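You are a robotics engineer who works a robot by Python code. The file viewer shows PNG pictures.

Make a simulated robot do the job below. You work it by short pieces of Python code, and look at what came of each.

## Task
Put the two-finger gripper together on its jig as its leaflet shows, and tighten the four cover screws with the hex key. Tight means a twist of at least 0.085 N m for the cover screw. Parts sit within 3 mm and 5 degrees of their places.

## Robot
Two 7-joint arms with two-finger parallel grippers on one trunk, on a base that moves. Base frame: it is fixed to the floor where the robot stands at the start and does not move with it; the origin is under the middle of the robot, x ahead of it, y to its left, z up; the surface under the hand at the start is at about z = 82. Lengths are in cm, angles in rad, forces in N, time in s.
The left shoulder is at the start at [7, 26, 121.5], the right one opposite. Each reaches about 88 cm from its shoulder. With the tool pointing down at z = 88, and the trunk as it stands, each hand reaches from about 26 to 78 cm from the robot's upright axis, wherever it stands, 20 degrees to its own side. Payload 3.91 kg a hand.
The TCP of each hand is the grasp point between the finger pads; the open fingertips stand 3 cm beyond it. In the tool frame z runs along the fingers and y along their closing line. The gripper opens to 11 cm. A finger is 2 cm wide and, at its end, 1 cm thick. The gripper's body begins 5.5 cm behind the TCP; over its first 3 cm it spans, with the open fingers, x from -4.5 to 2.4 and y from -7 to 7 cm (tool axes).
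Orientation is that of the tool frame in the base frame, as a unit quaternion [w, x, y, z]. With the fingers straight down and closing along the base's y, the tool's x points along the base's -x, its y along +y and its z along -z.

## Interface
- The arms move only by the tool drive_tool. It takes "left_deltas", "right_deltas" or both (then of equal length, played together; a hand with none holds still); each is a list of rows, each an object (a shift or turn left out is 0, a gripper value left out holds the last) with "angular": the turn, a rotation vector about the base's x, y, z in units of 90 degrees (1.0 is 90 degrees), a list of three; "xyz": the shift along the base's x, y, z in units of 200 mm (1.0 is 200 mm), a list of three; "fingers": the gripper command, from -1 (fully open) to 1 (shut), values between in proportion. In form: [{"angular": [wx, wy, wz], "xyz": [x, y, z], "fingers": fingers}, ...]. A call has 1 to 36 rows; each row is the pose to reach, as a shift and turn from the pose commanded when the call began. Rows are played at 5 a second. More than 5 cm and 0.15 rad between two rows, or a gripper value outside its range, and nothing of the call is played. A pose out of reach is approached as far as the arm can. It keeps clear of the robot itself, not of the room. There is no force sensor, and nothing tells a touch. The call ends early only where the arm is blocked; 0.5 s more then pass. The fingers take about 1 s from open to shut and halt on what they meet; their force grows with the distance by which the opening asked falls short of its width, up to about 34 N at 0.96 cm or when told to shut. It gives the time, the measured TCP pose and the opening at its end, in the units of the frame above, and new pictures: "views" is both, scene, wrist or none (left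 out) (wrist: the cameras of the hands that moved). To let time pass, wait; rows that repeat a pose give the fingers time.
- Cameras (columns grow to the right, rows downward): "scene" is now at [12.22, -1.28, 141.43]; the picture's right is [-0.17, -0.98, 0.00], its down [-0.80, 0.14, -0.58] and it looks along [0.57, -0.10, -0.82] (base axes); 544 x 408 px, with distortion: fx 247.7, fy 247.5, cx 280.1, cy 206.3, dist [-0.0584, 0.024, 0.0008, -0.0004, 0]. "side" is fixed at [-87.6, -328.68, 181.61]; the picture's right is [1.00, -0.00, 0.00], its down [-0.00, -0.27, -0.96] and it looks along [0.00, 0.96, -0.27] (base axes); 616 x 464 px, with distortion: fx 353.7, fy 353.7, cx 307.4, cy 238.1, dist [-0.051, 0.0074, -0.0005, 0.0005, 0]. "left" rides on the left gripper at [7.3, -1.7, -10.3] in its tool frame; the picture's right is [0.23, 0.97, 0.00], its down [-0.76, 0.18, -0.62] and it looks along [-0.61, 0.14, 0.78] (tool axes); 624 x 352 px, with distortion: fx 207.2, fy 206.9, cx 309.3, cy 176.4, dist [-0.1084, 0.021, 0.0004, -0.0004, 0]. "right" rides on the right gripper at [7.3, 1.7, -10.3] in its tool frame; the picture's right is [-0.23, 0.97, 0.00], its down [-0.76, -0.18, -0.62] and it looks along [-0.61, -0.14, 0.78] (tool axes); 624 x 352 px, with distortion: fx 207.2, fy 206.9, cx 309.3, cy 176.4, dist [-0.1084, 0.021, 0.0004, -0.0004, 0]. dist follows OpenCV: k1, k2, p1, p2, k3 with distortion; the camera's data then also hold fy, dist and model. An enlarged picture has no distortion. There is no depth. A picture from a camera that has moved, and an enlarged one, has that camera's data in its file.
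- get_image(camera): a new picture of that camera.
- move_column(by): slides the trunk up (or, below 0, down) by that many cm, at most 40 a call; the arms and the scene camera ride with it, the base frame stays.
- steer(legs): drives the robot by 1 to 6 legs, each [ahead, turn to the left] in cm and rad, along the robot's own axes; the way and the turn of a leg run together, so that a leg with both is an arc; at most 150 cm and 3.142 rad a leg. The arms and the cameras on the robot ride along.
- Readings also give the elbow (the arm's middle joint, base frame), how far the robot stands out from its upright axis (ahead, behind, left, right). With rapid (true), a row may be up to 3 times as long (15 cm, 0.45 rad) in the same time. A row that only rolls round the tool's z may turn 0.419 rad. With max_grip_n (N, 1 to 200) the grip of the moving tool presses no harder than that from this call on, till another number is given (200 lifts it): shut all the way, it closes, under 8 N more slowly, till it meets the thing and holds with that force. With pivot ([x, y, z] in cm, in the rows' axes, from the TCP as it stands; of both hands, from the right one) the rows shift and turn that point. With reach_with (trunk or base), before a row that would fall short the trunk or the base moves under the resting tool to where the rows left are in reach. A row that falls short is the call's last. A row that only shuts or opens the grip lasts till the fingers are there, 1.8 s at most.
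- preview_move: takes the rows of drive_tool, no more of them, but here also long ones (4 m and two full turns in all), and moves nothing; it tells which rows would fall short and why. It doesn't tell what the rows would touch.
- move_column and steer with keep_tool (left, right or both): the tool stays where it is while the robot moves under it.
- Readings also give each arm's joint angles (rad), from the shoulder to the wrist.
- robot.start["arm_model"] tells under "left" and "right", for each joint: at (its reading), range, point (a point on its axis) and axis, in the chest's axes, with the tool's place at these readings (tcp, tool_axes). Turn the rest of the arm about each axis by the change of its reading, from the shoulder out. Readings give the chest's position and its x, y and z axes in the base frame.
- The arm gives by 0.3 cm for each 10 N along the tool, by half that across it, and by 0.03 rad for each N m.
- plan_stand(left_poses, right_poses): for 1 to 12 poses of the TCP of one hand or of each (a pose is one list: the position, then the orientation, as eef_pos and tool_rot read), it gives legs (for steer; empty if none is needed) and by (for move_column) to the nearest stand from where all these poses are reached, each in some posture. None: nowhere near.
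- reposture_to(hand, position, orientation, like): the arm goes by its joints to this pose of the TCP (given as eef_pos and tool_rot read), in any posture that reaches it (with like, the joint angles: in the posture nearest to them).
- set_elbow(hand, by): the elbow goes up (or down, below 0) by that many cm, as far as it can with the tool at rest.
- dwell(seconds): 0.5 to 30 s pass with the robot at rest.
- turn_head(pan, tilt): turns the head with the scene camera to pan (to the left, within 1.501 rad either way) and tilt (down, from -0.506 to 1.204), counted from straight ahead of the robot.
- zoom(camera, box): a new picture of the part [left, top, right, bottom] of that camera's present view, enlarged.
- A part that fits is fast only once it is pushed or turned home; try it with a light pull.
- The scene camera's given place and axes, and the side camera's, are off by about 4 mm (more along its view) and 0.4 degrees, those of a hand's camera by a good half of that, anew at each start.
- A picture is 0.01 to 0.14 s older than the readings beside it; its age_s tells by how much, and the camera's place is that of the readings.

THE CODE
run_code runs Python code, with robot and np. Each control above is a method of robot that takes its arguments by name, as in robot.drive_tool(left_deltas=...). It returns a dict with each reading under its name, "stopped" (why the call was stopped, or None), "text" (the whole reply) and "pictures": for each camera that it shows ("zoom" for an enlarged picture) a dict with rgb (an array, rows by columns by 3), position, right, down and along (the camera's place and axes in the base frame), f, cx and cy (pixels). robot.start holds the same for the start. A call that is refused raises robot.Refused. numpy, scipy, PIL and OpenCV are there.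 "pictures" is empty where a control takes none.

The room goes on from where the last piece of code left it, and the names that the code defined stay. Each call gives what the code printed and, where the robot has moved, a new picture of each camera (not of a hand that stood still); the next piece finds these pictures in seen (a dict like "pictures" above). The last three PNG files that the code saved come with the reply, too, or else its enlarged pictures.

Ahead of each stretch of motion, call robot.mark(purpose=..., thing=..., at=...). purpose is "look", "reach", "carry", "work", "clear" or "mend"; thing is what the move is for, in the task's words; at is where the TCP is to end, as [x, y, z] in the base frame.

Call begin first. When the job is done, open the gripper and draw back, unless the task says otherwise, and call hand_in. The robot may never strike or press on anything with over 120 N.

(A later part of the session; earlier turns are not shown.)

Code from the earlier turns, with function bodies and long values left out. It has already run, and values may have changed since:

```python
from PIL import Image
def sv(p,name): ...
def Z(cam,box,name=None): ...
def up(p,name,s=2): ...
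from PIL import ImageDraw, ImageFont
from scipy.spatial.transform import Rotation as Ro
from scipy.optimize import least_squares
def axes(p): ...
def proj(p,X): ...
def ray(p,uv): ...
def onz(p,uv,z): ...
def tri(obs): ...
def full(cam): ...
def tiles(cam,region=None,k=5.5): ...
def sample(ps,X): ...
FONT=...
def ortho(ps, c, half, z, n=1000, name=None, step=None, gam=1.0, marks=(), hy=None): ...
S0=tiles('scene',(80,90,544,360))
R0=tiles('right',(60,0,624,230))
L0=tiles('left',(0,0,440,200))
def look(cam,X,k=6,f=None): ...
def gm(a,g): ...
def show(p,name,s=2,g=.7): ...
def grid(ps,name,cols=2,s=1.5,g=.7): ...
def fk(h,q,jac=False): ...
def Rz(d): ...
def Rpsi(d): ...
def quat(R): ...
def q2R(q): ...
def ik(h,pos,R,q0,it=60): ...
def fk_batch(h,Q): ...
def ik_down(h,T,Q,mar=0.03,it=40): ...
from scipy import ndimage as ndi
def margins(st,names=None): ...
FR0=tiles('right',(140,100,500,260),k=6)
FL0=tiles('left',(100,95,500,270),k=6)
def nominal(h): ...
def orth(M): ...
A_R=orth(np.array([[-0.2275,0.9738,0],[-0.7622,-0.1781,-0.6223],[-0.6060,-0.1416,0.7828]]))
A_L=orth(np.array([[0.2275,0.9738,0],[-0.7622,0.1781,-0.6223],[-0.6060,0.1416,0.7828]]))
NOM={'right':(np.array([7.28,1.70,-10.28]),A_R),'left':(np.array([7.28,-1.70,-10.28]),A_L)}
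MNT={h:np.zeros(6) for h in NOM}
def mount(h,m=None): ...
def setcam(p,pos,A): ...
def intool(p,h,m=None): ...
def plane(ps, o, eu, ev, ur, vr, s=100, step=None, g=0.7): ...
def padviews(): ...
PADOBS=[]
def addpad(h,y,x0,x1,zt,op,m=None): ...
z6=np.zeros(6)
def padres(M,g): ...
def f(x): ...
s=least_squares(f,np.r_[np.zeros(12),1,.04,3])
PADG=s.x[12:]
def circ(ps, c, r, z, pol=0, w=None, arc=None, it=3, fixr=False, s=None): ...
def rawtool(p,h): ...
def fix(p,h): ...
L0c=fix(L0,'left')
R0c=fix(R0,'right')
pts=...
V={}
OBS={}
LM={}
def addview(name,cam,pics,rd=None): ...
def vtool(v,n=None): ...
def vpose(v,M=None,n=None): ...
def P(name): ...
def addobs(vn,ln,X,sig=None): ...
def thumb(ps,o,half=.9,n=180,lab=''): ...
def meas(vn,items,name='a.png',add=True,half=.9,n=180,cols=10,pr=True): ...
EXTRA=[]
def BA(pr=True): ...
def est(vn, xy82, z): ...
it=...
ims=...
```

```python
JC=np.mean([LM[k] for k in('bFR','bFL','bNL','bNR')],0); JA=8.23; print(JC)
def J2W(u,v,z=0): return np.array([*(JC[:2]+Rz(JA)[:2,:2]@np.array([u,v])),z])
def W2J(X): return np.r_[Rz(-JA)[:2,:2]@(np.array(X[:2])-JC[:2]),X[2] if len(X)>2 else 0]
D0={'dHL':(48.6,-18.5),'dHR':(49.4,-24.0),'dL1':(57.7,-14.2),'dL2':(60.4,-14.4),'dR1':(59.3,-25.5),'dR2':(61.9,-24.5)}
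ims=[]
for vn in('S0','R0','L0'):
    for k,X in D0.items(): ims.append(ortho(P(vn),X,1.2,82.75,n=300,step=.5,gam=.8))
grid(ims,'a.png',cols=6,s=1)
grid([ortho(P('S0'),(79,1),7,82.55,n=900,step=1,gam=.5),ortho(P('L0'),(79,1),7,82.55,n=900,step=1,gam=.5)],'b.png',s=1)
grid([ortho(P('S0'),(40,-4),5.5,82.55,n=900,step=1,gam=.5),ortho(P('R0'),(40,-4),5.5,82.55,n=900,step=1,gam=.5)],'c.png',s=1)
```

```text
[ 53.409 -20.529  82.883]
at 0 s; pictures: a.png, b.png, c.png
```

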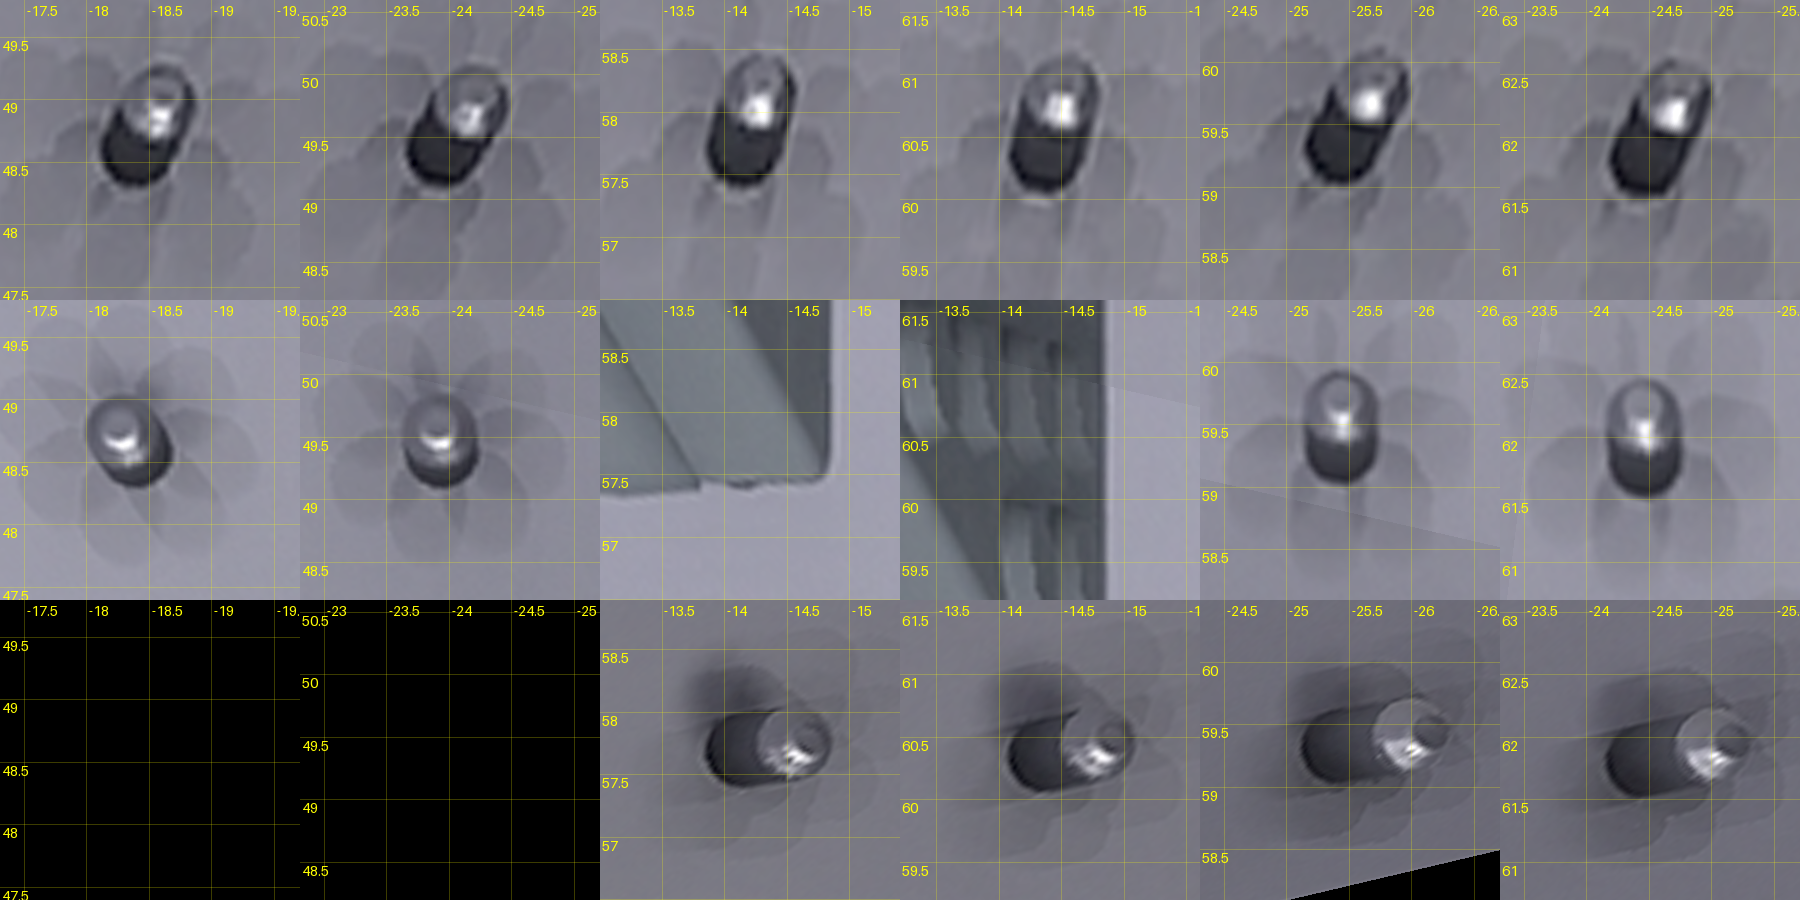

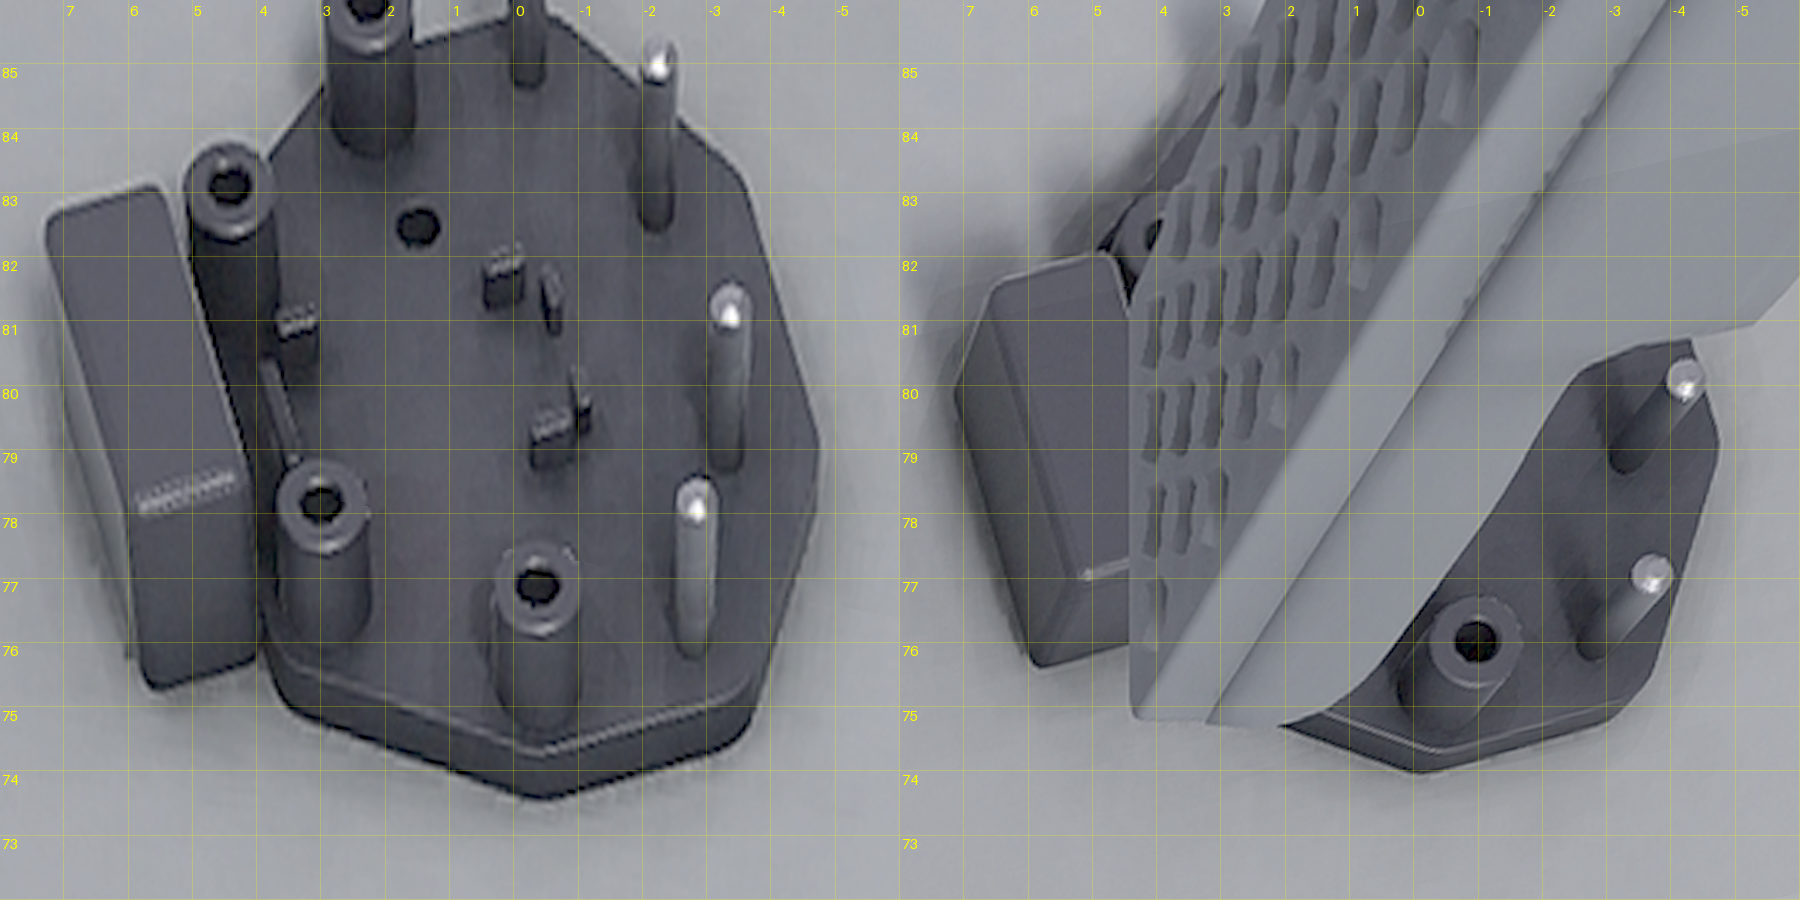

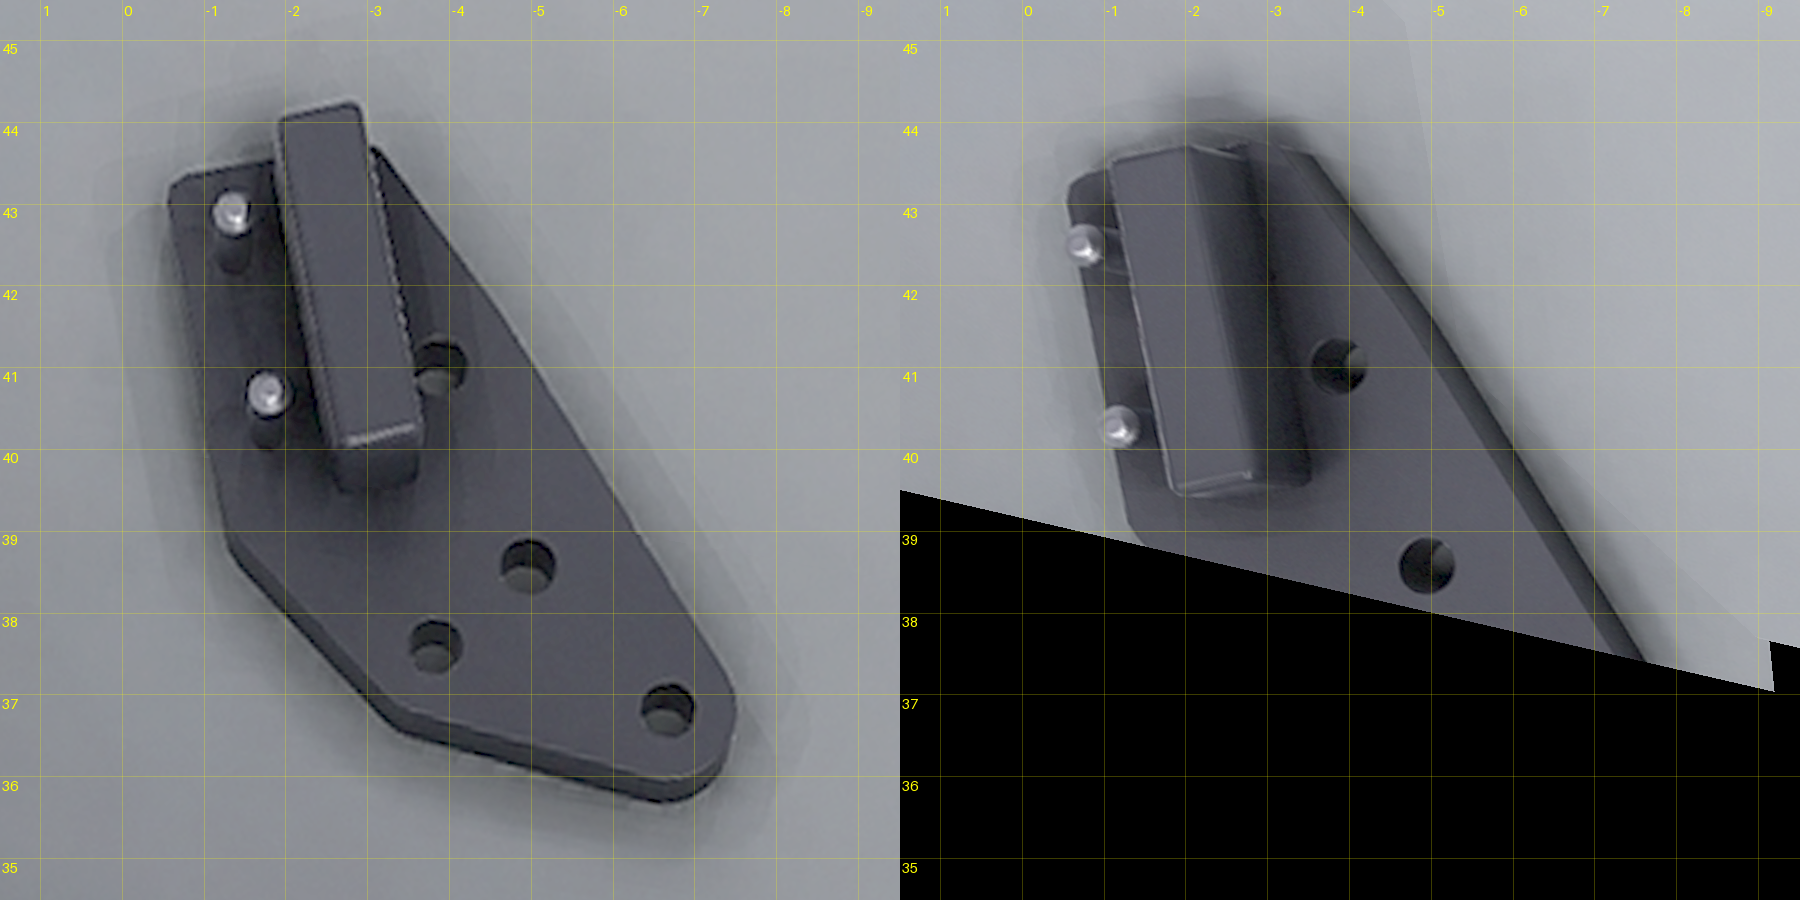

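```python
def facing(vn,X,span=150):
    c=vpose(V[vn])[0]; a=np.degrees(np.arctan2(c[1]-X[1],c[0]-X[0])); return (a-span/2,a+span/2)
D0={'dHL':(48.6,-18.4),'dHR':(49.4,-23.94),'dL1':(57.7,-14.15),'dL2':(60.36,-14.37),'dR1':(59.32,-25.43),'dR2':(61.82,-24.45)}
ims=[]
for vn,ks in(('S0',list(D0)),('R0',['dHL','dHR','dR1','dR2']),('L0',['dL1','dL2','dR1','dR2'])):
    o,i=meas(vn,{k:((*D0[k],82.75),.3,1,dict(arc=facing(vn,D0[k],170),fixr=True,w=.08)) for k in ks},name=None,pr=False,half=.7); ims+=i
fa={'fAd2':(41.03,-3.88),'fAp1':(37.6,-3.83),'fAp2':(36.8,-6.66)}
o,i=meas('S0',{k:((*X,82.56),.34,1) for k,X in fa.items()},name=None); ims+=i
o,i=meas('R0',{'fAd2':((41.03,-3.88,82.56),.34,1)},name=None); ims+=i
grid(ims,'a.png',cols=9,s=1)
BA()
for l in D0: print(l,W2J(LM[l]))
for d in(0,6,8,10,12):
  for cz in(121.5,131):
    st=(12.5+d*np.cos(.157),-27.6+d*np.sin(.157),9,cz); m=margins(st)
    print(d,cz,{k:round(v,1) for k,v in m.items() if v<7})
```

```text
S0 fAd2 [41.009 -3.885 82.56   0.336  0.006]
S0 fAp1 [37.591 -3.823 82.56   0.337  0.005]
S0 fAp2 [36.814 -6.67  82.56   0.338  0.006]
R0 fAd2 [41.017 -3.872 82.56   0.344  0.004]
rms 0.22428066493814627 worst [(('S0', 'bFR'), array([ 0.6, -1.3])), (('S0', 'oB2'), array([0.6, 0.3])), (('R0', 'bFR'), array([ 0. , -0.6])), (('S0', 'keyB'), array([-0.5,  0.2]))]
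left [ 0.059 -0.119  0.193] [-0.159  0.007 -0.073]
right [ 0.186  0.29  -0.067] [ 0.109 -0.01  -0.206]
scene [-0.024  0.401  0.274] [-0.221  0.137  0.035]
pad [0.974 0.037 2.982]
dHL [-4.474  2.81  82.786]
dHR [-4.477 -2.791 82.785]
dL1 [ 5.142  5.71  82.775]
dL2 [ 7.745  5.107 82.767]
dR1 [ 5.142 -5.69  82.759]
dR2 [ 7.743 -5.09  82.762]
0 121.5 {'L housing': -0.7, 'L fingA': -0.0, 'L orange': 2.4, 'L padN': -4.7, 'L padF': 1.9, 'R cover': -4.7, 'R key': -1.2}
0 131 {'L housing': -2.9, 'L fingA': 5.4, 'L padN': 1.8, 'L padF': -0.7, 'L pFingA': 5.1, 'R fingB': 6.6, 'R cover': -6.8, 'R key': 3.4, 'R pFingB': 5.1, 'R pGreyL': 6.6}
6 121.5 {'L housing': 5.3, 'L fingA': -6.0, 'L orange': -2.5, 'L grey': 6.1, 'L padN': -10.2, 'L pHous': 4.8, 'L pScrew': 5.6, 'R motor': 6.4, 'R orange': 4.4, 'R cover': 0.3, 'R key': -5.2, 'R pKey': 5.8}
6 131 {'L housing': 2.5, 'L fingA': -0.5, 'L orange': 4.0, 'L padN': -4.1, 'L padF': 5.2, 'L pHous': 6.3, 'L pScrew': 5.8, 'R cover': -1.1, 'R key': -1.1, 'R pKey': 5.3}
8 121.5 {'L fingA': -7.8, 'L orange': -4.1, 'L grey': 4.1, 'L padN': -12.1, 'L pHous': 3.3, 'L pGreyR': 6.5, 'L pScrew': 4.6, 'R motor': 4.6, 'R orange': 2.4, 'R cover': 2.0, 'R key': -7.1, 'R pGreyL': 6.4, 'R pKey': 4.8}
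8 131 {'L housing': 4.5, 'L fingA': -2.1, 'L orange': 2.7, 'L padN': -6.0, 'L pHous': 4.5, 'L pGreyR': 6.5, 'L pScrew': 4.6, 'R cover': 0.8, 'R key': -1.2, 'R pGreyL': 6.4, 'R pKey': 3.9}
10 121.5 {'L fingA': -9.5, 'L orange': -5.5, 'L grey': 2.1, 'L padN': -14.0, 'L pHous': 1.9, 'L pGreyR': 5.4, 'L pScrew': 3.0, 'R motor': 3.0, 'R orange': 0.4, 'R cover': 3.7, 'R key': -9.0, 'R pGreyL': 5.6, 'R pKey': 3.4}
10 131 {'L housing': 6.5, 'L fingA': -3.7, 'L orange': 1.1, 'L padN': -7.9, 'L pHous': 2.9, 'L pGreyR': 5.5, 'L pScrew': 3.1, 'R orange': 7.0, 'R cover': 2.1, 'R key': -3.0, 'R pGreyL': 5.6, 'R pKey': 2.2}
12 121.5 {'L fingA': -11.4, 'L orange': -7.0, 'L grey': 0.1, 'L padN': -16.0, 'L pHous': 0.5, 'L pGreyR': 4.1, 'L pScrew': 1.1, 'R motor': 1.6, 'R orange': -1.3, 'R cover': 5.4, 'R key': -10.9, 'R pGreyL': 4.3, 'R pKey': 1.7}
12 131 {'L fingA': -5.5, 'L orange': -0.7, 'L grey': 6.6, 'L padN': -9.9, 'L pHous': 1.3, 'L pGreyR': 4.7, 'L pScrew': 1.4, 'R orange': 5.1, 'R cover': 3.8, 'R key': -4.0, 'R pGreyL': 4.7, 'R pKey': 0.3}
at 0 s; pictures: a.png
```

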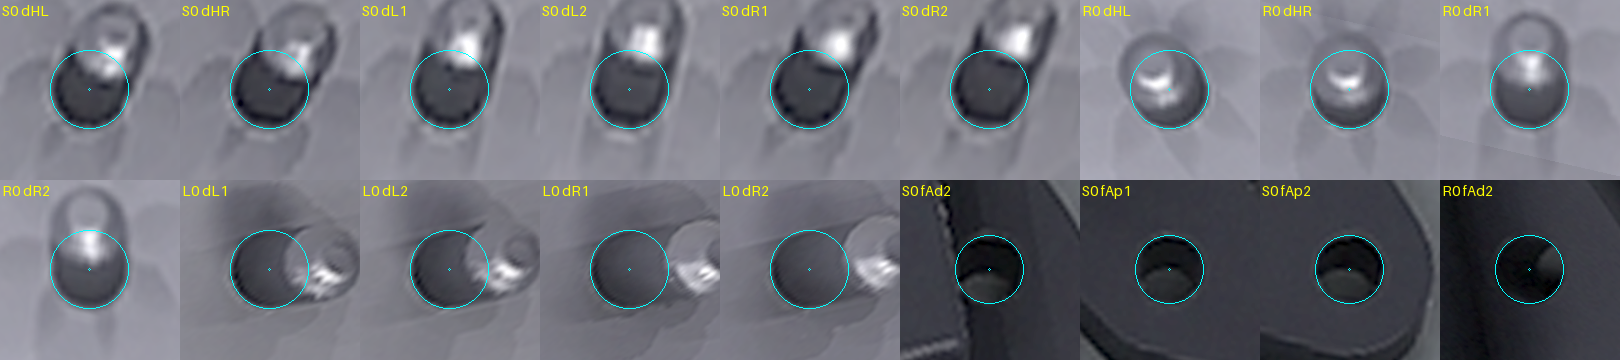

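```python
LOG=[]; ST=dict(robot.start)
def upd(r,pr=True):
    global ST
    d={k:v for k,v in r.items() if k!='pictures'}; ST.update(d); LOG.append(d)
    if r.get('stopped'): print('STOPPED:',r['stopped'])
    return r
robot.mark(purpose='reach',thing='gripper housing',at=[79,6,100])
r=upd(robot.move_column(by=10)); print(r['text'])
al=np.arctan2(26.5,19.4)
r=upd(robot.steer(legs=[[0,-al],[float(np.hypot(26.5,19.4)),0],[0,al+np.radians(9)]])); print(r['text'])
```

```text
t: 1.8
left_eef_pos: [60.46, 18.86, 126.79]
left_tool_rot: [-0.001, 0.0, 1.0, 0.001]
left_gripper_width: 10.98
left_joint angles: [2.182, 0.197, -2.094, 1.196, -1.461, 0.691, 2.445]
left_elbow: [38.69, 30.86, 151.58]
right_eef_pos: [45.39, -27.57, 122.72]
right_tool_rot: [0.0, 0.0, 1.0, 0.0]
right_gripper_width: 10.99
right_joint angles: [2.218, 0.698, -1.868, 2.068, -1.457, 0.49, 2.896]
right_elbow: [32.06, -47.99, 149.18]
trunk travel left (down, up): [-82.5, 11.5]
robot x, y, heading: [0.17, -0.15, -0.0]
stands out: [65.9, 28.4, 39.1, 55.4]
chest position: [-0.01, -0.05, 131.54]
chest axes: [[1.0, 0.0, -0.0007], [0.0, 1.0, 0.0], [0.0007, 0.0, 1.0]]
head pan, tilt: [-0.175, 0.956]
t: 9.3
left_eef_pos: [75.7, 3.16, 126.79]
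left_tool_rot: [0.0, -0.089, 0.996, 0.0]
left_gripper_width: 10.98
left_joint angles: [2.18, 0.199, -2.091, 1.197, -1.463, 0.688, 2.447]
left_elbow: [52.06, 10.96, 151.89]
right_eef_pos: [69.07, -45.29, 122.68]
right_tool_rot: [0.001, -0.09, 0.996, 0.0]
right_gripper_width: 10.99
right_joint angles: [2.217, 0.698, -1.866, 2.066, -1.461, 0.49, 2.894]
right_elbow: [59.86, -67.75, 149.34]
trunk travel left (down, up): [-82.5, 11.5]
robot x, y, heading: [19.6, -26.07, 0.18]
stands out: [65.8, 28.4, 39.1, 55.5]
chest position: [19.59, -26.15, 131.47]
chest axes: [[0.984, 0.1784, -0.0002], [-0.1784, 0.984, 0.0008], [0.0003, -0.0007, 1.0]]
head pan, tilt: [-0.175, 0.956]
at 9 s; pictures: scene, right, left, side
```

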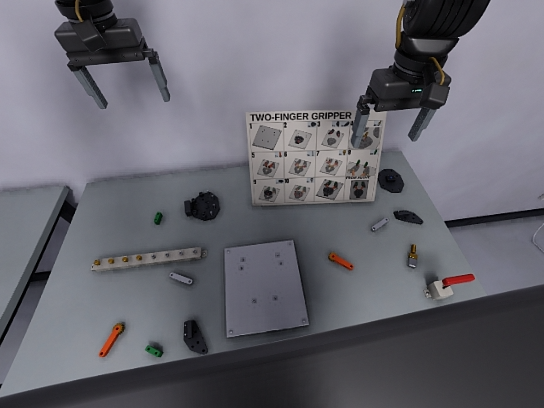

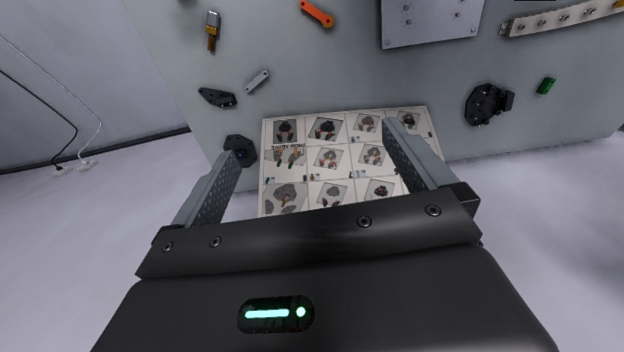

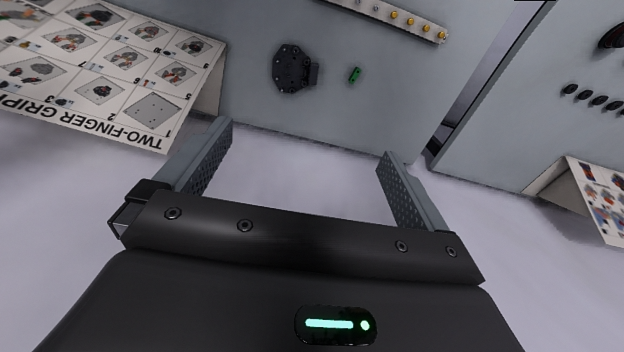

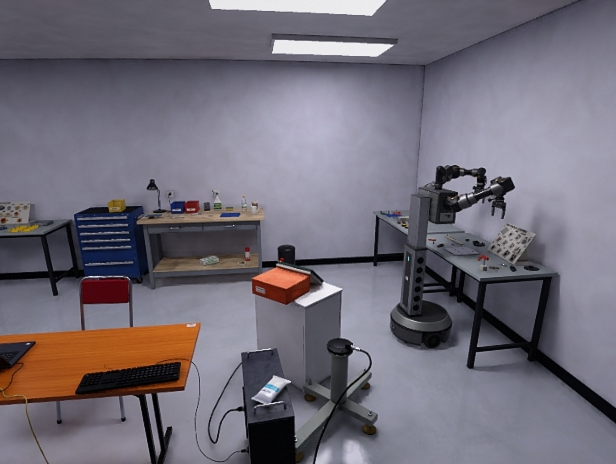

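```python
S1=tiles('scene',(85,150,490,365),k=6); R1=tiles('right',(170,0,600,180),k=6); L1=tiles('left',(200,0,460,110),k=6)
addview('S1','scene',S1,dict(ST)); addview('R1','right',R1,dict(ST)); addview('L1','left',L1,dict(ST))
show(Z('scene',[315,145,385,205]),'a.png',s=2.6,g=.9)
p=Z('right',[255,112,350,172]); Image.fromarray(gm(p['rgb'],.8)).rotate(180).resize((1560,875),Image.LANCZOS).save('b.png')
ortho(P('S1'),(75,-62),24,82.55,n=1300,name='c.png',step=2,gam=.6);
```

```text
at 9 s; pictures: a.png, b.png, c.png
```

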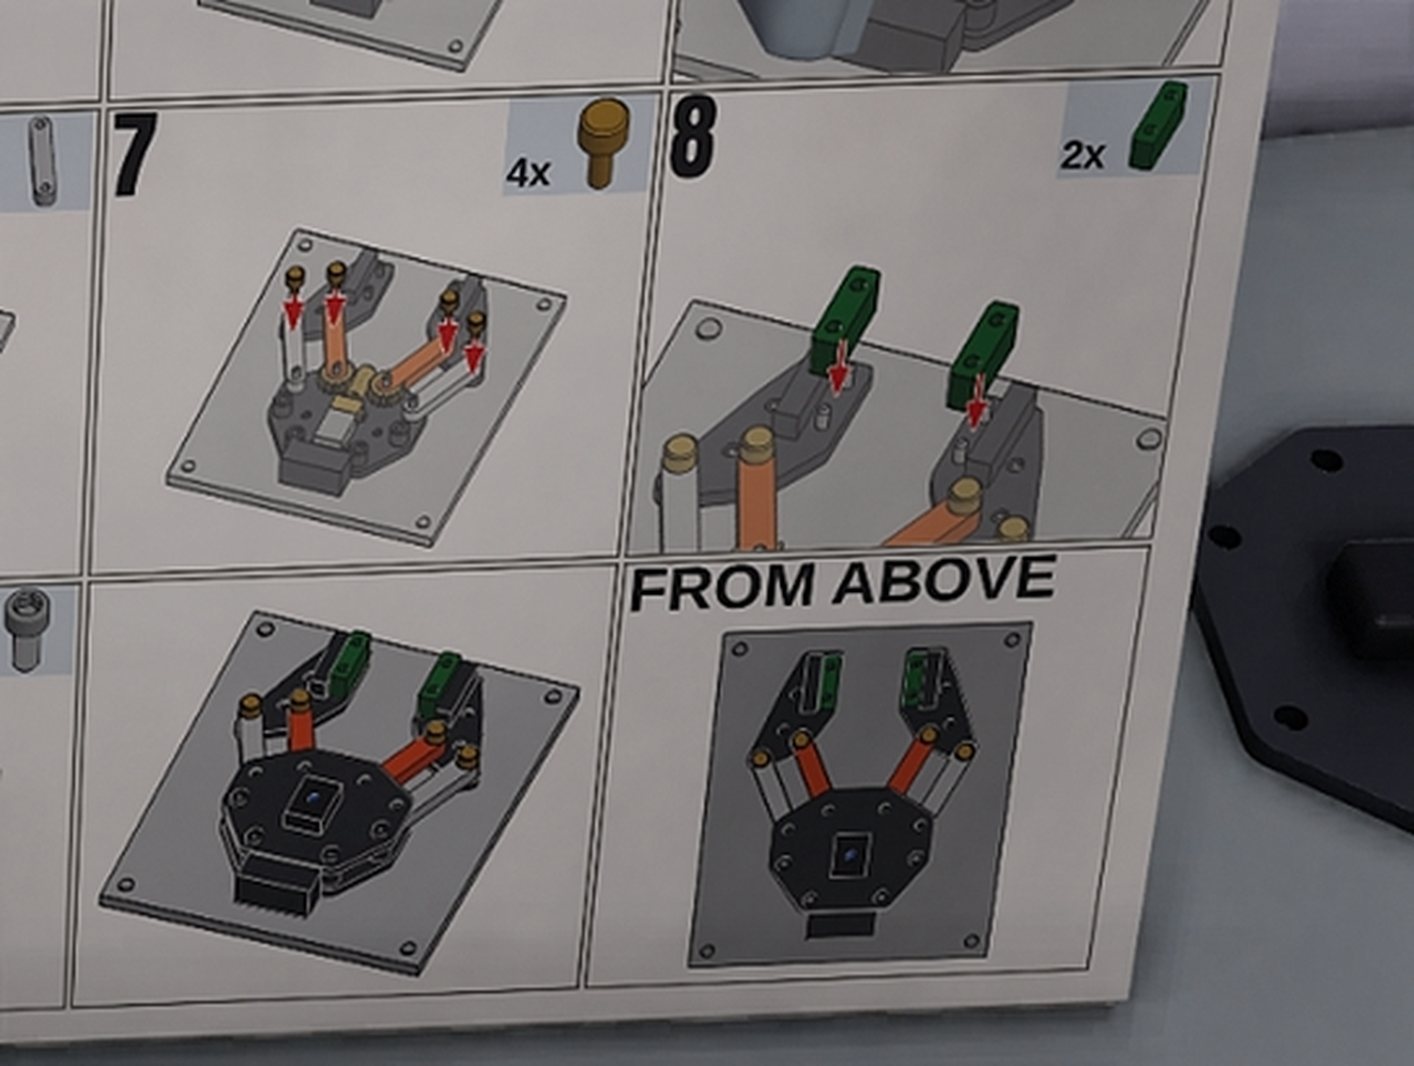

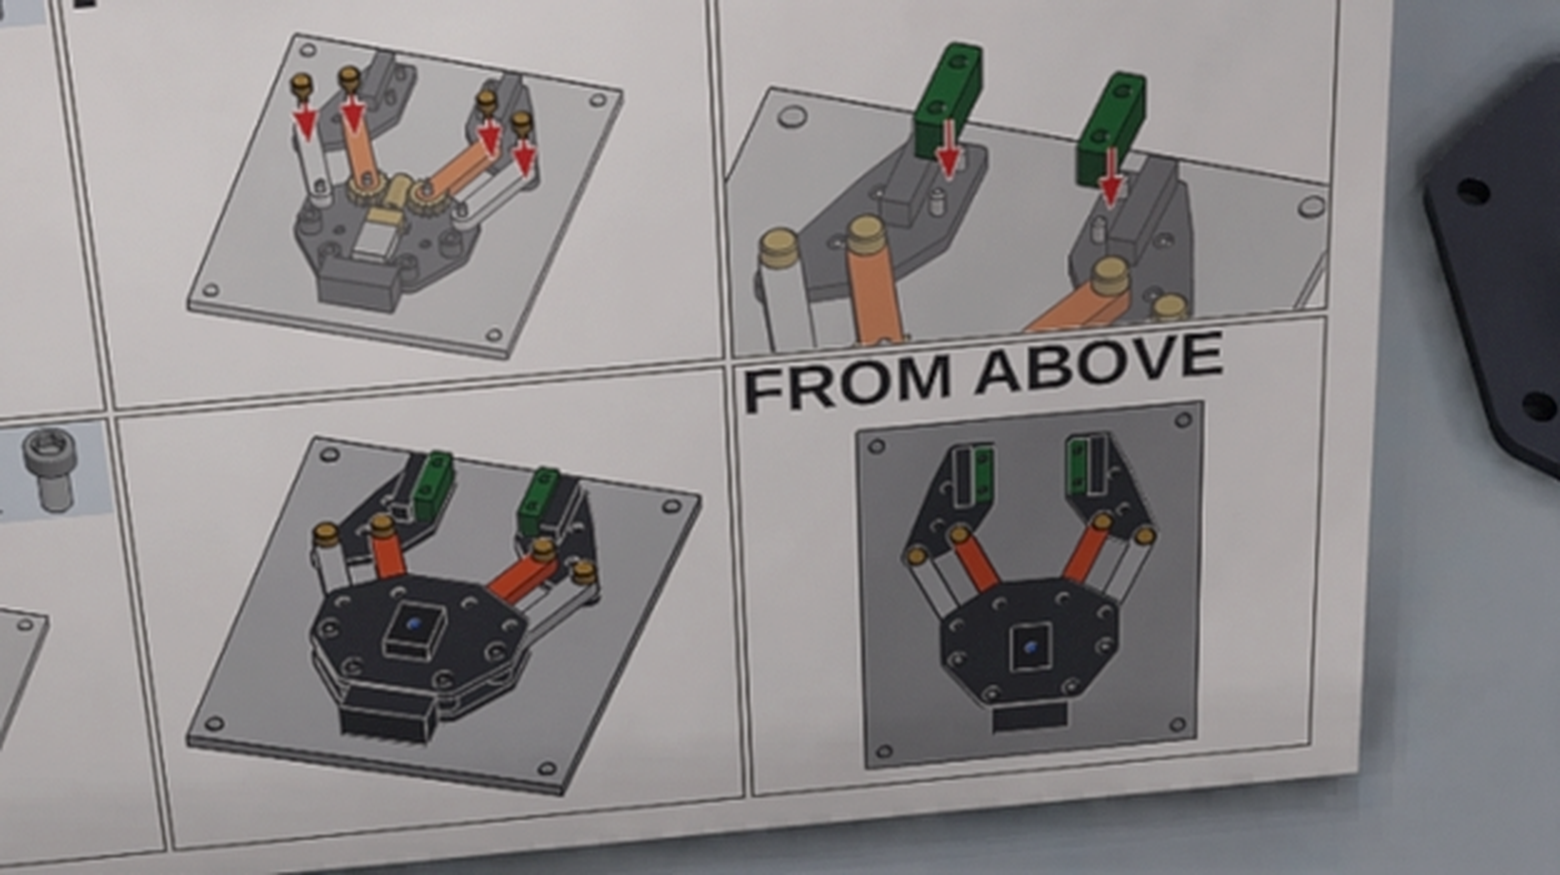

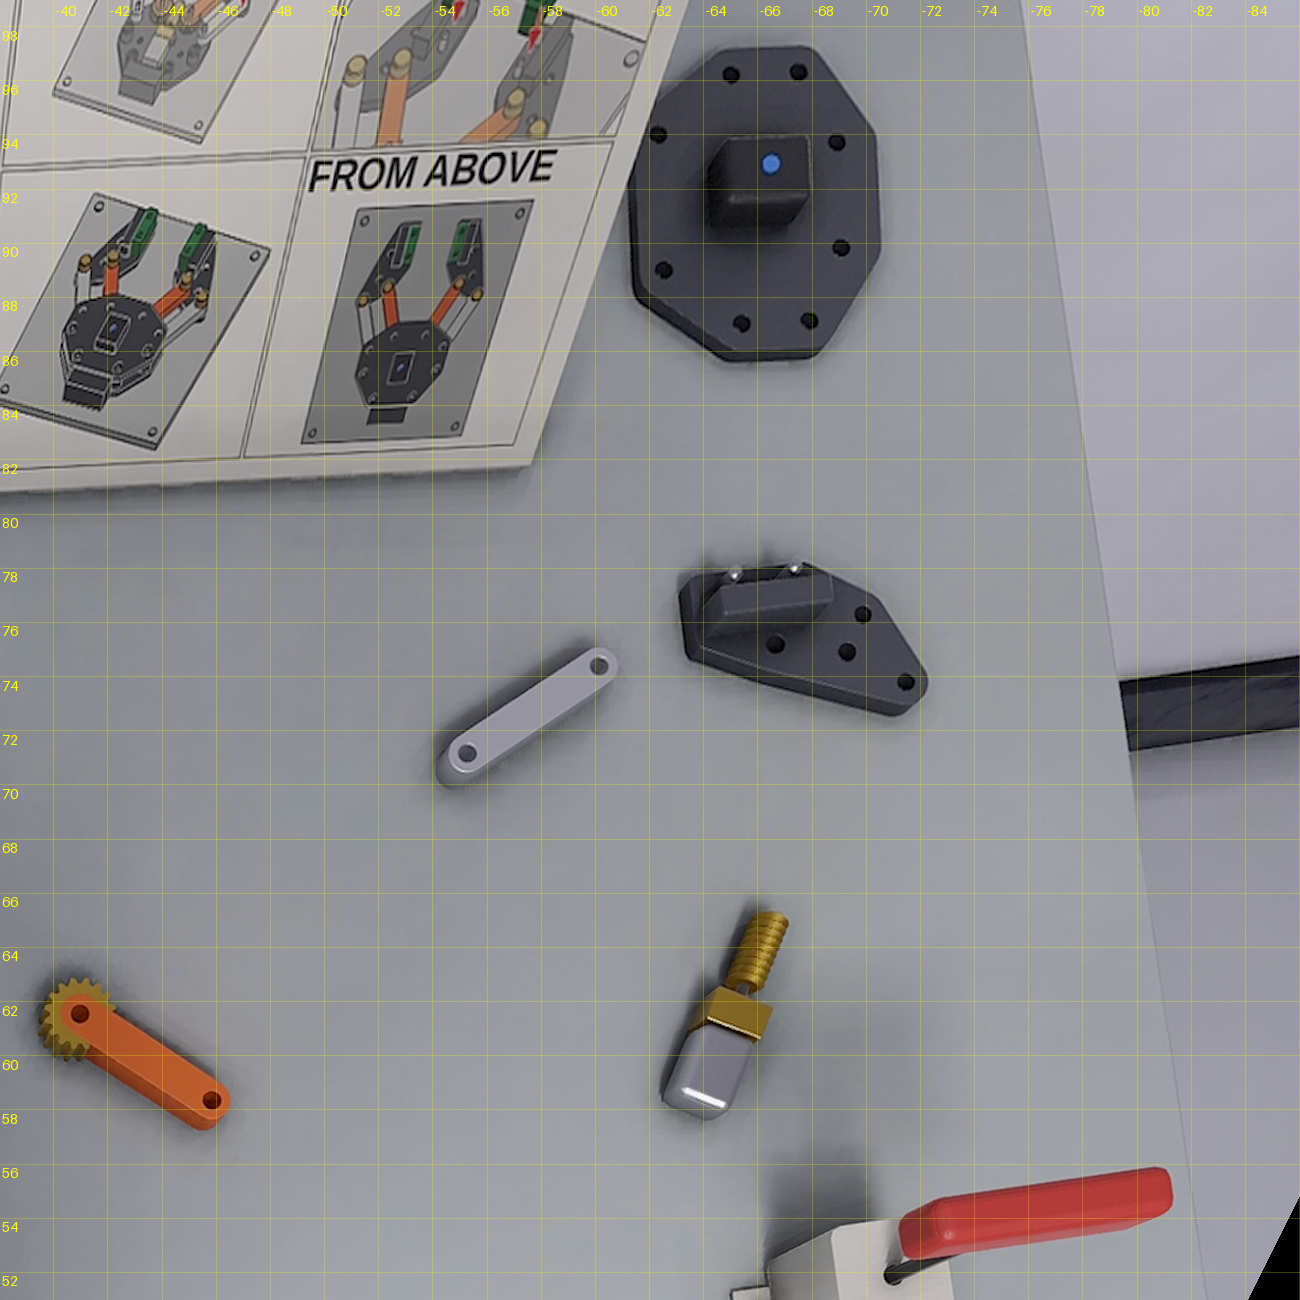

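```python
LT={}
for k in('bFR','bFL','bNL','bNR','rackR','keyB'): LT[k]=(.44,0,'bolt')
for k in('gA1','gA2','oB1','oB2','fAd1','fAd2','fAp1','fAp2'): LT[k]=(.34,1,'hole')
for k in('pF1','pF2'): LT[k]=(.29,1,'hole')
for k in D0: LT[k]=(.3,1,'dowel')
def visible(ps,X,m=15):
    for p in ps:
        if (X-p['position'])@p['along']<=0: return False
        u,v=proj(p,X); H,W=p['rgb'].shape[:2]
        if m<u<W-m and m<v<H-m: return True
    return False
def auto(vn,names=None,skip=(),w=None,name='a.png',tol=.02):
    ps=P(vn); ims=[]; got={}
    for k in (names or list(LT)):
        if k in skip or not visible(ps,LM[k]): continue
        r,pol,kind=LT[k]; kw=dict(w=w or .4*r)
        if kind=='dowel': kw=dict(arc=facing(vn,LM[k],170),fixr=True,w=w or .08)
        X=LM[k]; o=circ(ps,X,r,X[2],pol,**kw)
        if w: o=circ(ps,o,r,X[2],pol,**{**kw,'w':.07})
        ok=o[4]<tol*(.6 if kind!='bolt' else 1) and abs(o[3]-r)<.03
        ims.append(thumb(ps,o,.8,150,k+('' if ok else ' XXX')))
        OBS.pop((vn,k),None)
        if ok:
            d=np.linalg.norm(X-ps[0]['position']); addobs(vn,k,o,np.hypot(.00025,(.02 if kind=='bolt' else .006)/d)); got[k]=(o[:2]-X[:2]).round(2).tolist()
    print(vn,got)
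    if name and ims: grid(ims,name,cols=min(12,len(ims)),s=1)
    return ims
ims=auto('S1',w=.2)+auto('R1',w=.25)+auto('L1',w=.25); grid(ims,'a.png',cols=12,s=1)
BA();
grid([ortho(P('S1'),(80,1),7,82.55,n=900,step=1,gam=.5),ortho(P('L1'),(80,1),7,82.55,n=900,step=1,gam=.5)],'b.png',s=1)
ortho(P('S1'),(49,13),16,82.95,n=1700,name='c.png',step=1,gam=.7,hy=19);
```

```text
S1 {'bFR': [-0.07, 0.02], 'bFL': [-0.03, 0.03], 'bNL': [-0.01, -0.03], 'bNR': [-0.08, 0.01], 'rackR': [-0.04, 0.04], 'gA1': [-0.04, 0.03], 'gA2': [-0.03, 0.03], 'oB1': [-0.04, 0.01], 'oB2': [-0.01, 0.0], 'fAd1': [-0.05, 0.0], 'fAd2': [-0.04, 0.02], 'fAp1': [-0.04, 0.02], 'fAp2': [-0.05, 0.02], 'pF1': [-0.03, 0.03], 'pF2': [-0.03, 0.04], 'dHL': [-0.04, 0.01], 'dHR': [-0.03, 0.01], 'dL1': [-0.03, 0.02], 'dL2': [-0.03, 0.02], 'dR1': [-0.03, 0.01], 'dR2': [-0.03, 0.02]}
R1 {'bFR': [-0.12, -0.12], 'bFL': [-0.11, -0.02], 'rackR': [-0.1, -0.0], 'oB1': [-0.12, -0.09], 'oB2': [-0.09, -0.14], 'pF1': [-0.09, 0.03], 'pF2': [-0.09, 0.03], 'dL1': [-0.12, -0.03], 'dL2': [-0.12, -0.02], 'dR1': [-0.12, -0.07], 'dR2': [-0.12, -0.06]}
L1 {'pF1': [-0.03, -0.04], 'pF2': [-0.03, -0.04]}
rms 0.35100423961350014 worst [(('S1', 'bNR'), array([ 0.1, -1.7])), (('S1', 'bNL'), array([-1.4,  1.3])), (('R1', 'bFR'), array([1.1, 0.5])), (('S0', 'bFR'), array([ 0.9, -1.1]))]
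left [ 0.068 -0.107  0.212] [-0.136 -0.064 -0.047]
right [ 0.193  0.304 -0.044] [ 0.152 -0.083 -0.171]
scene [-0.052  0.396  0.231] [-0.208  0.2    0.068]
pad [0.974 0.031 2.978]
at 9 s; pictures: a.png, b.png, c.png
```

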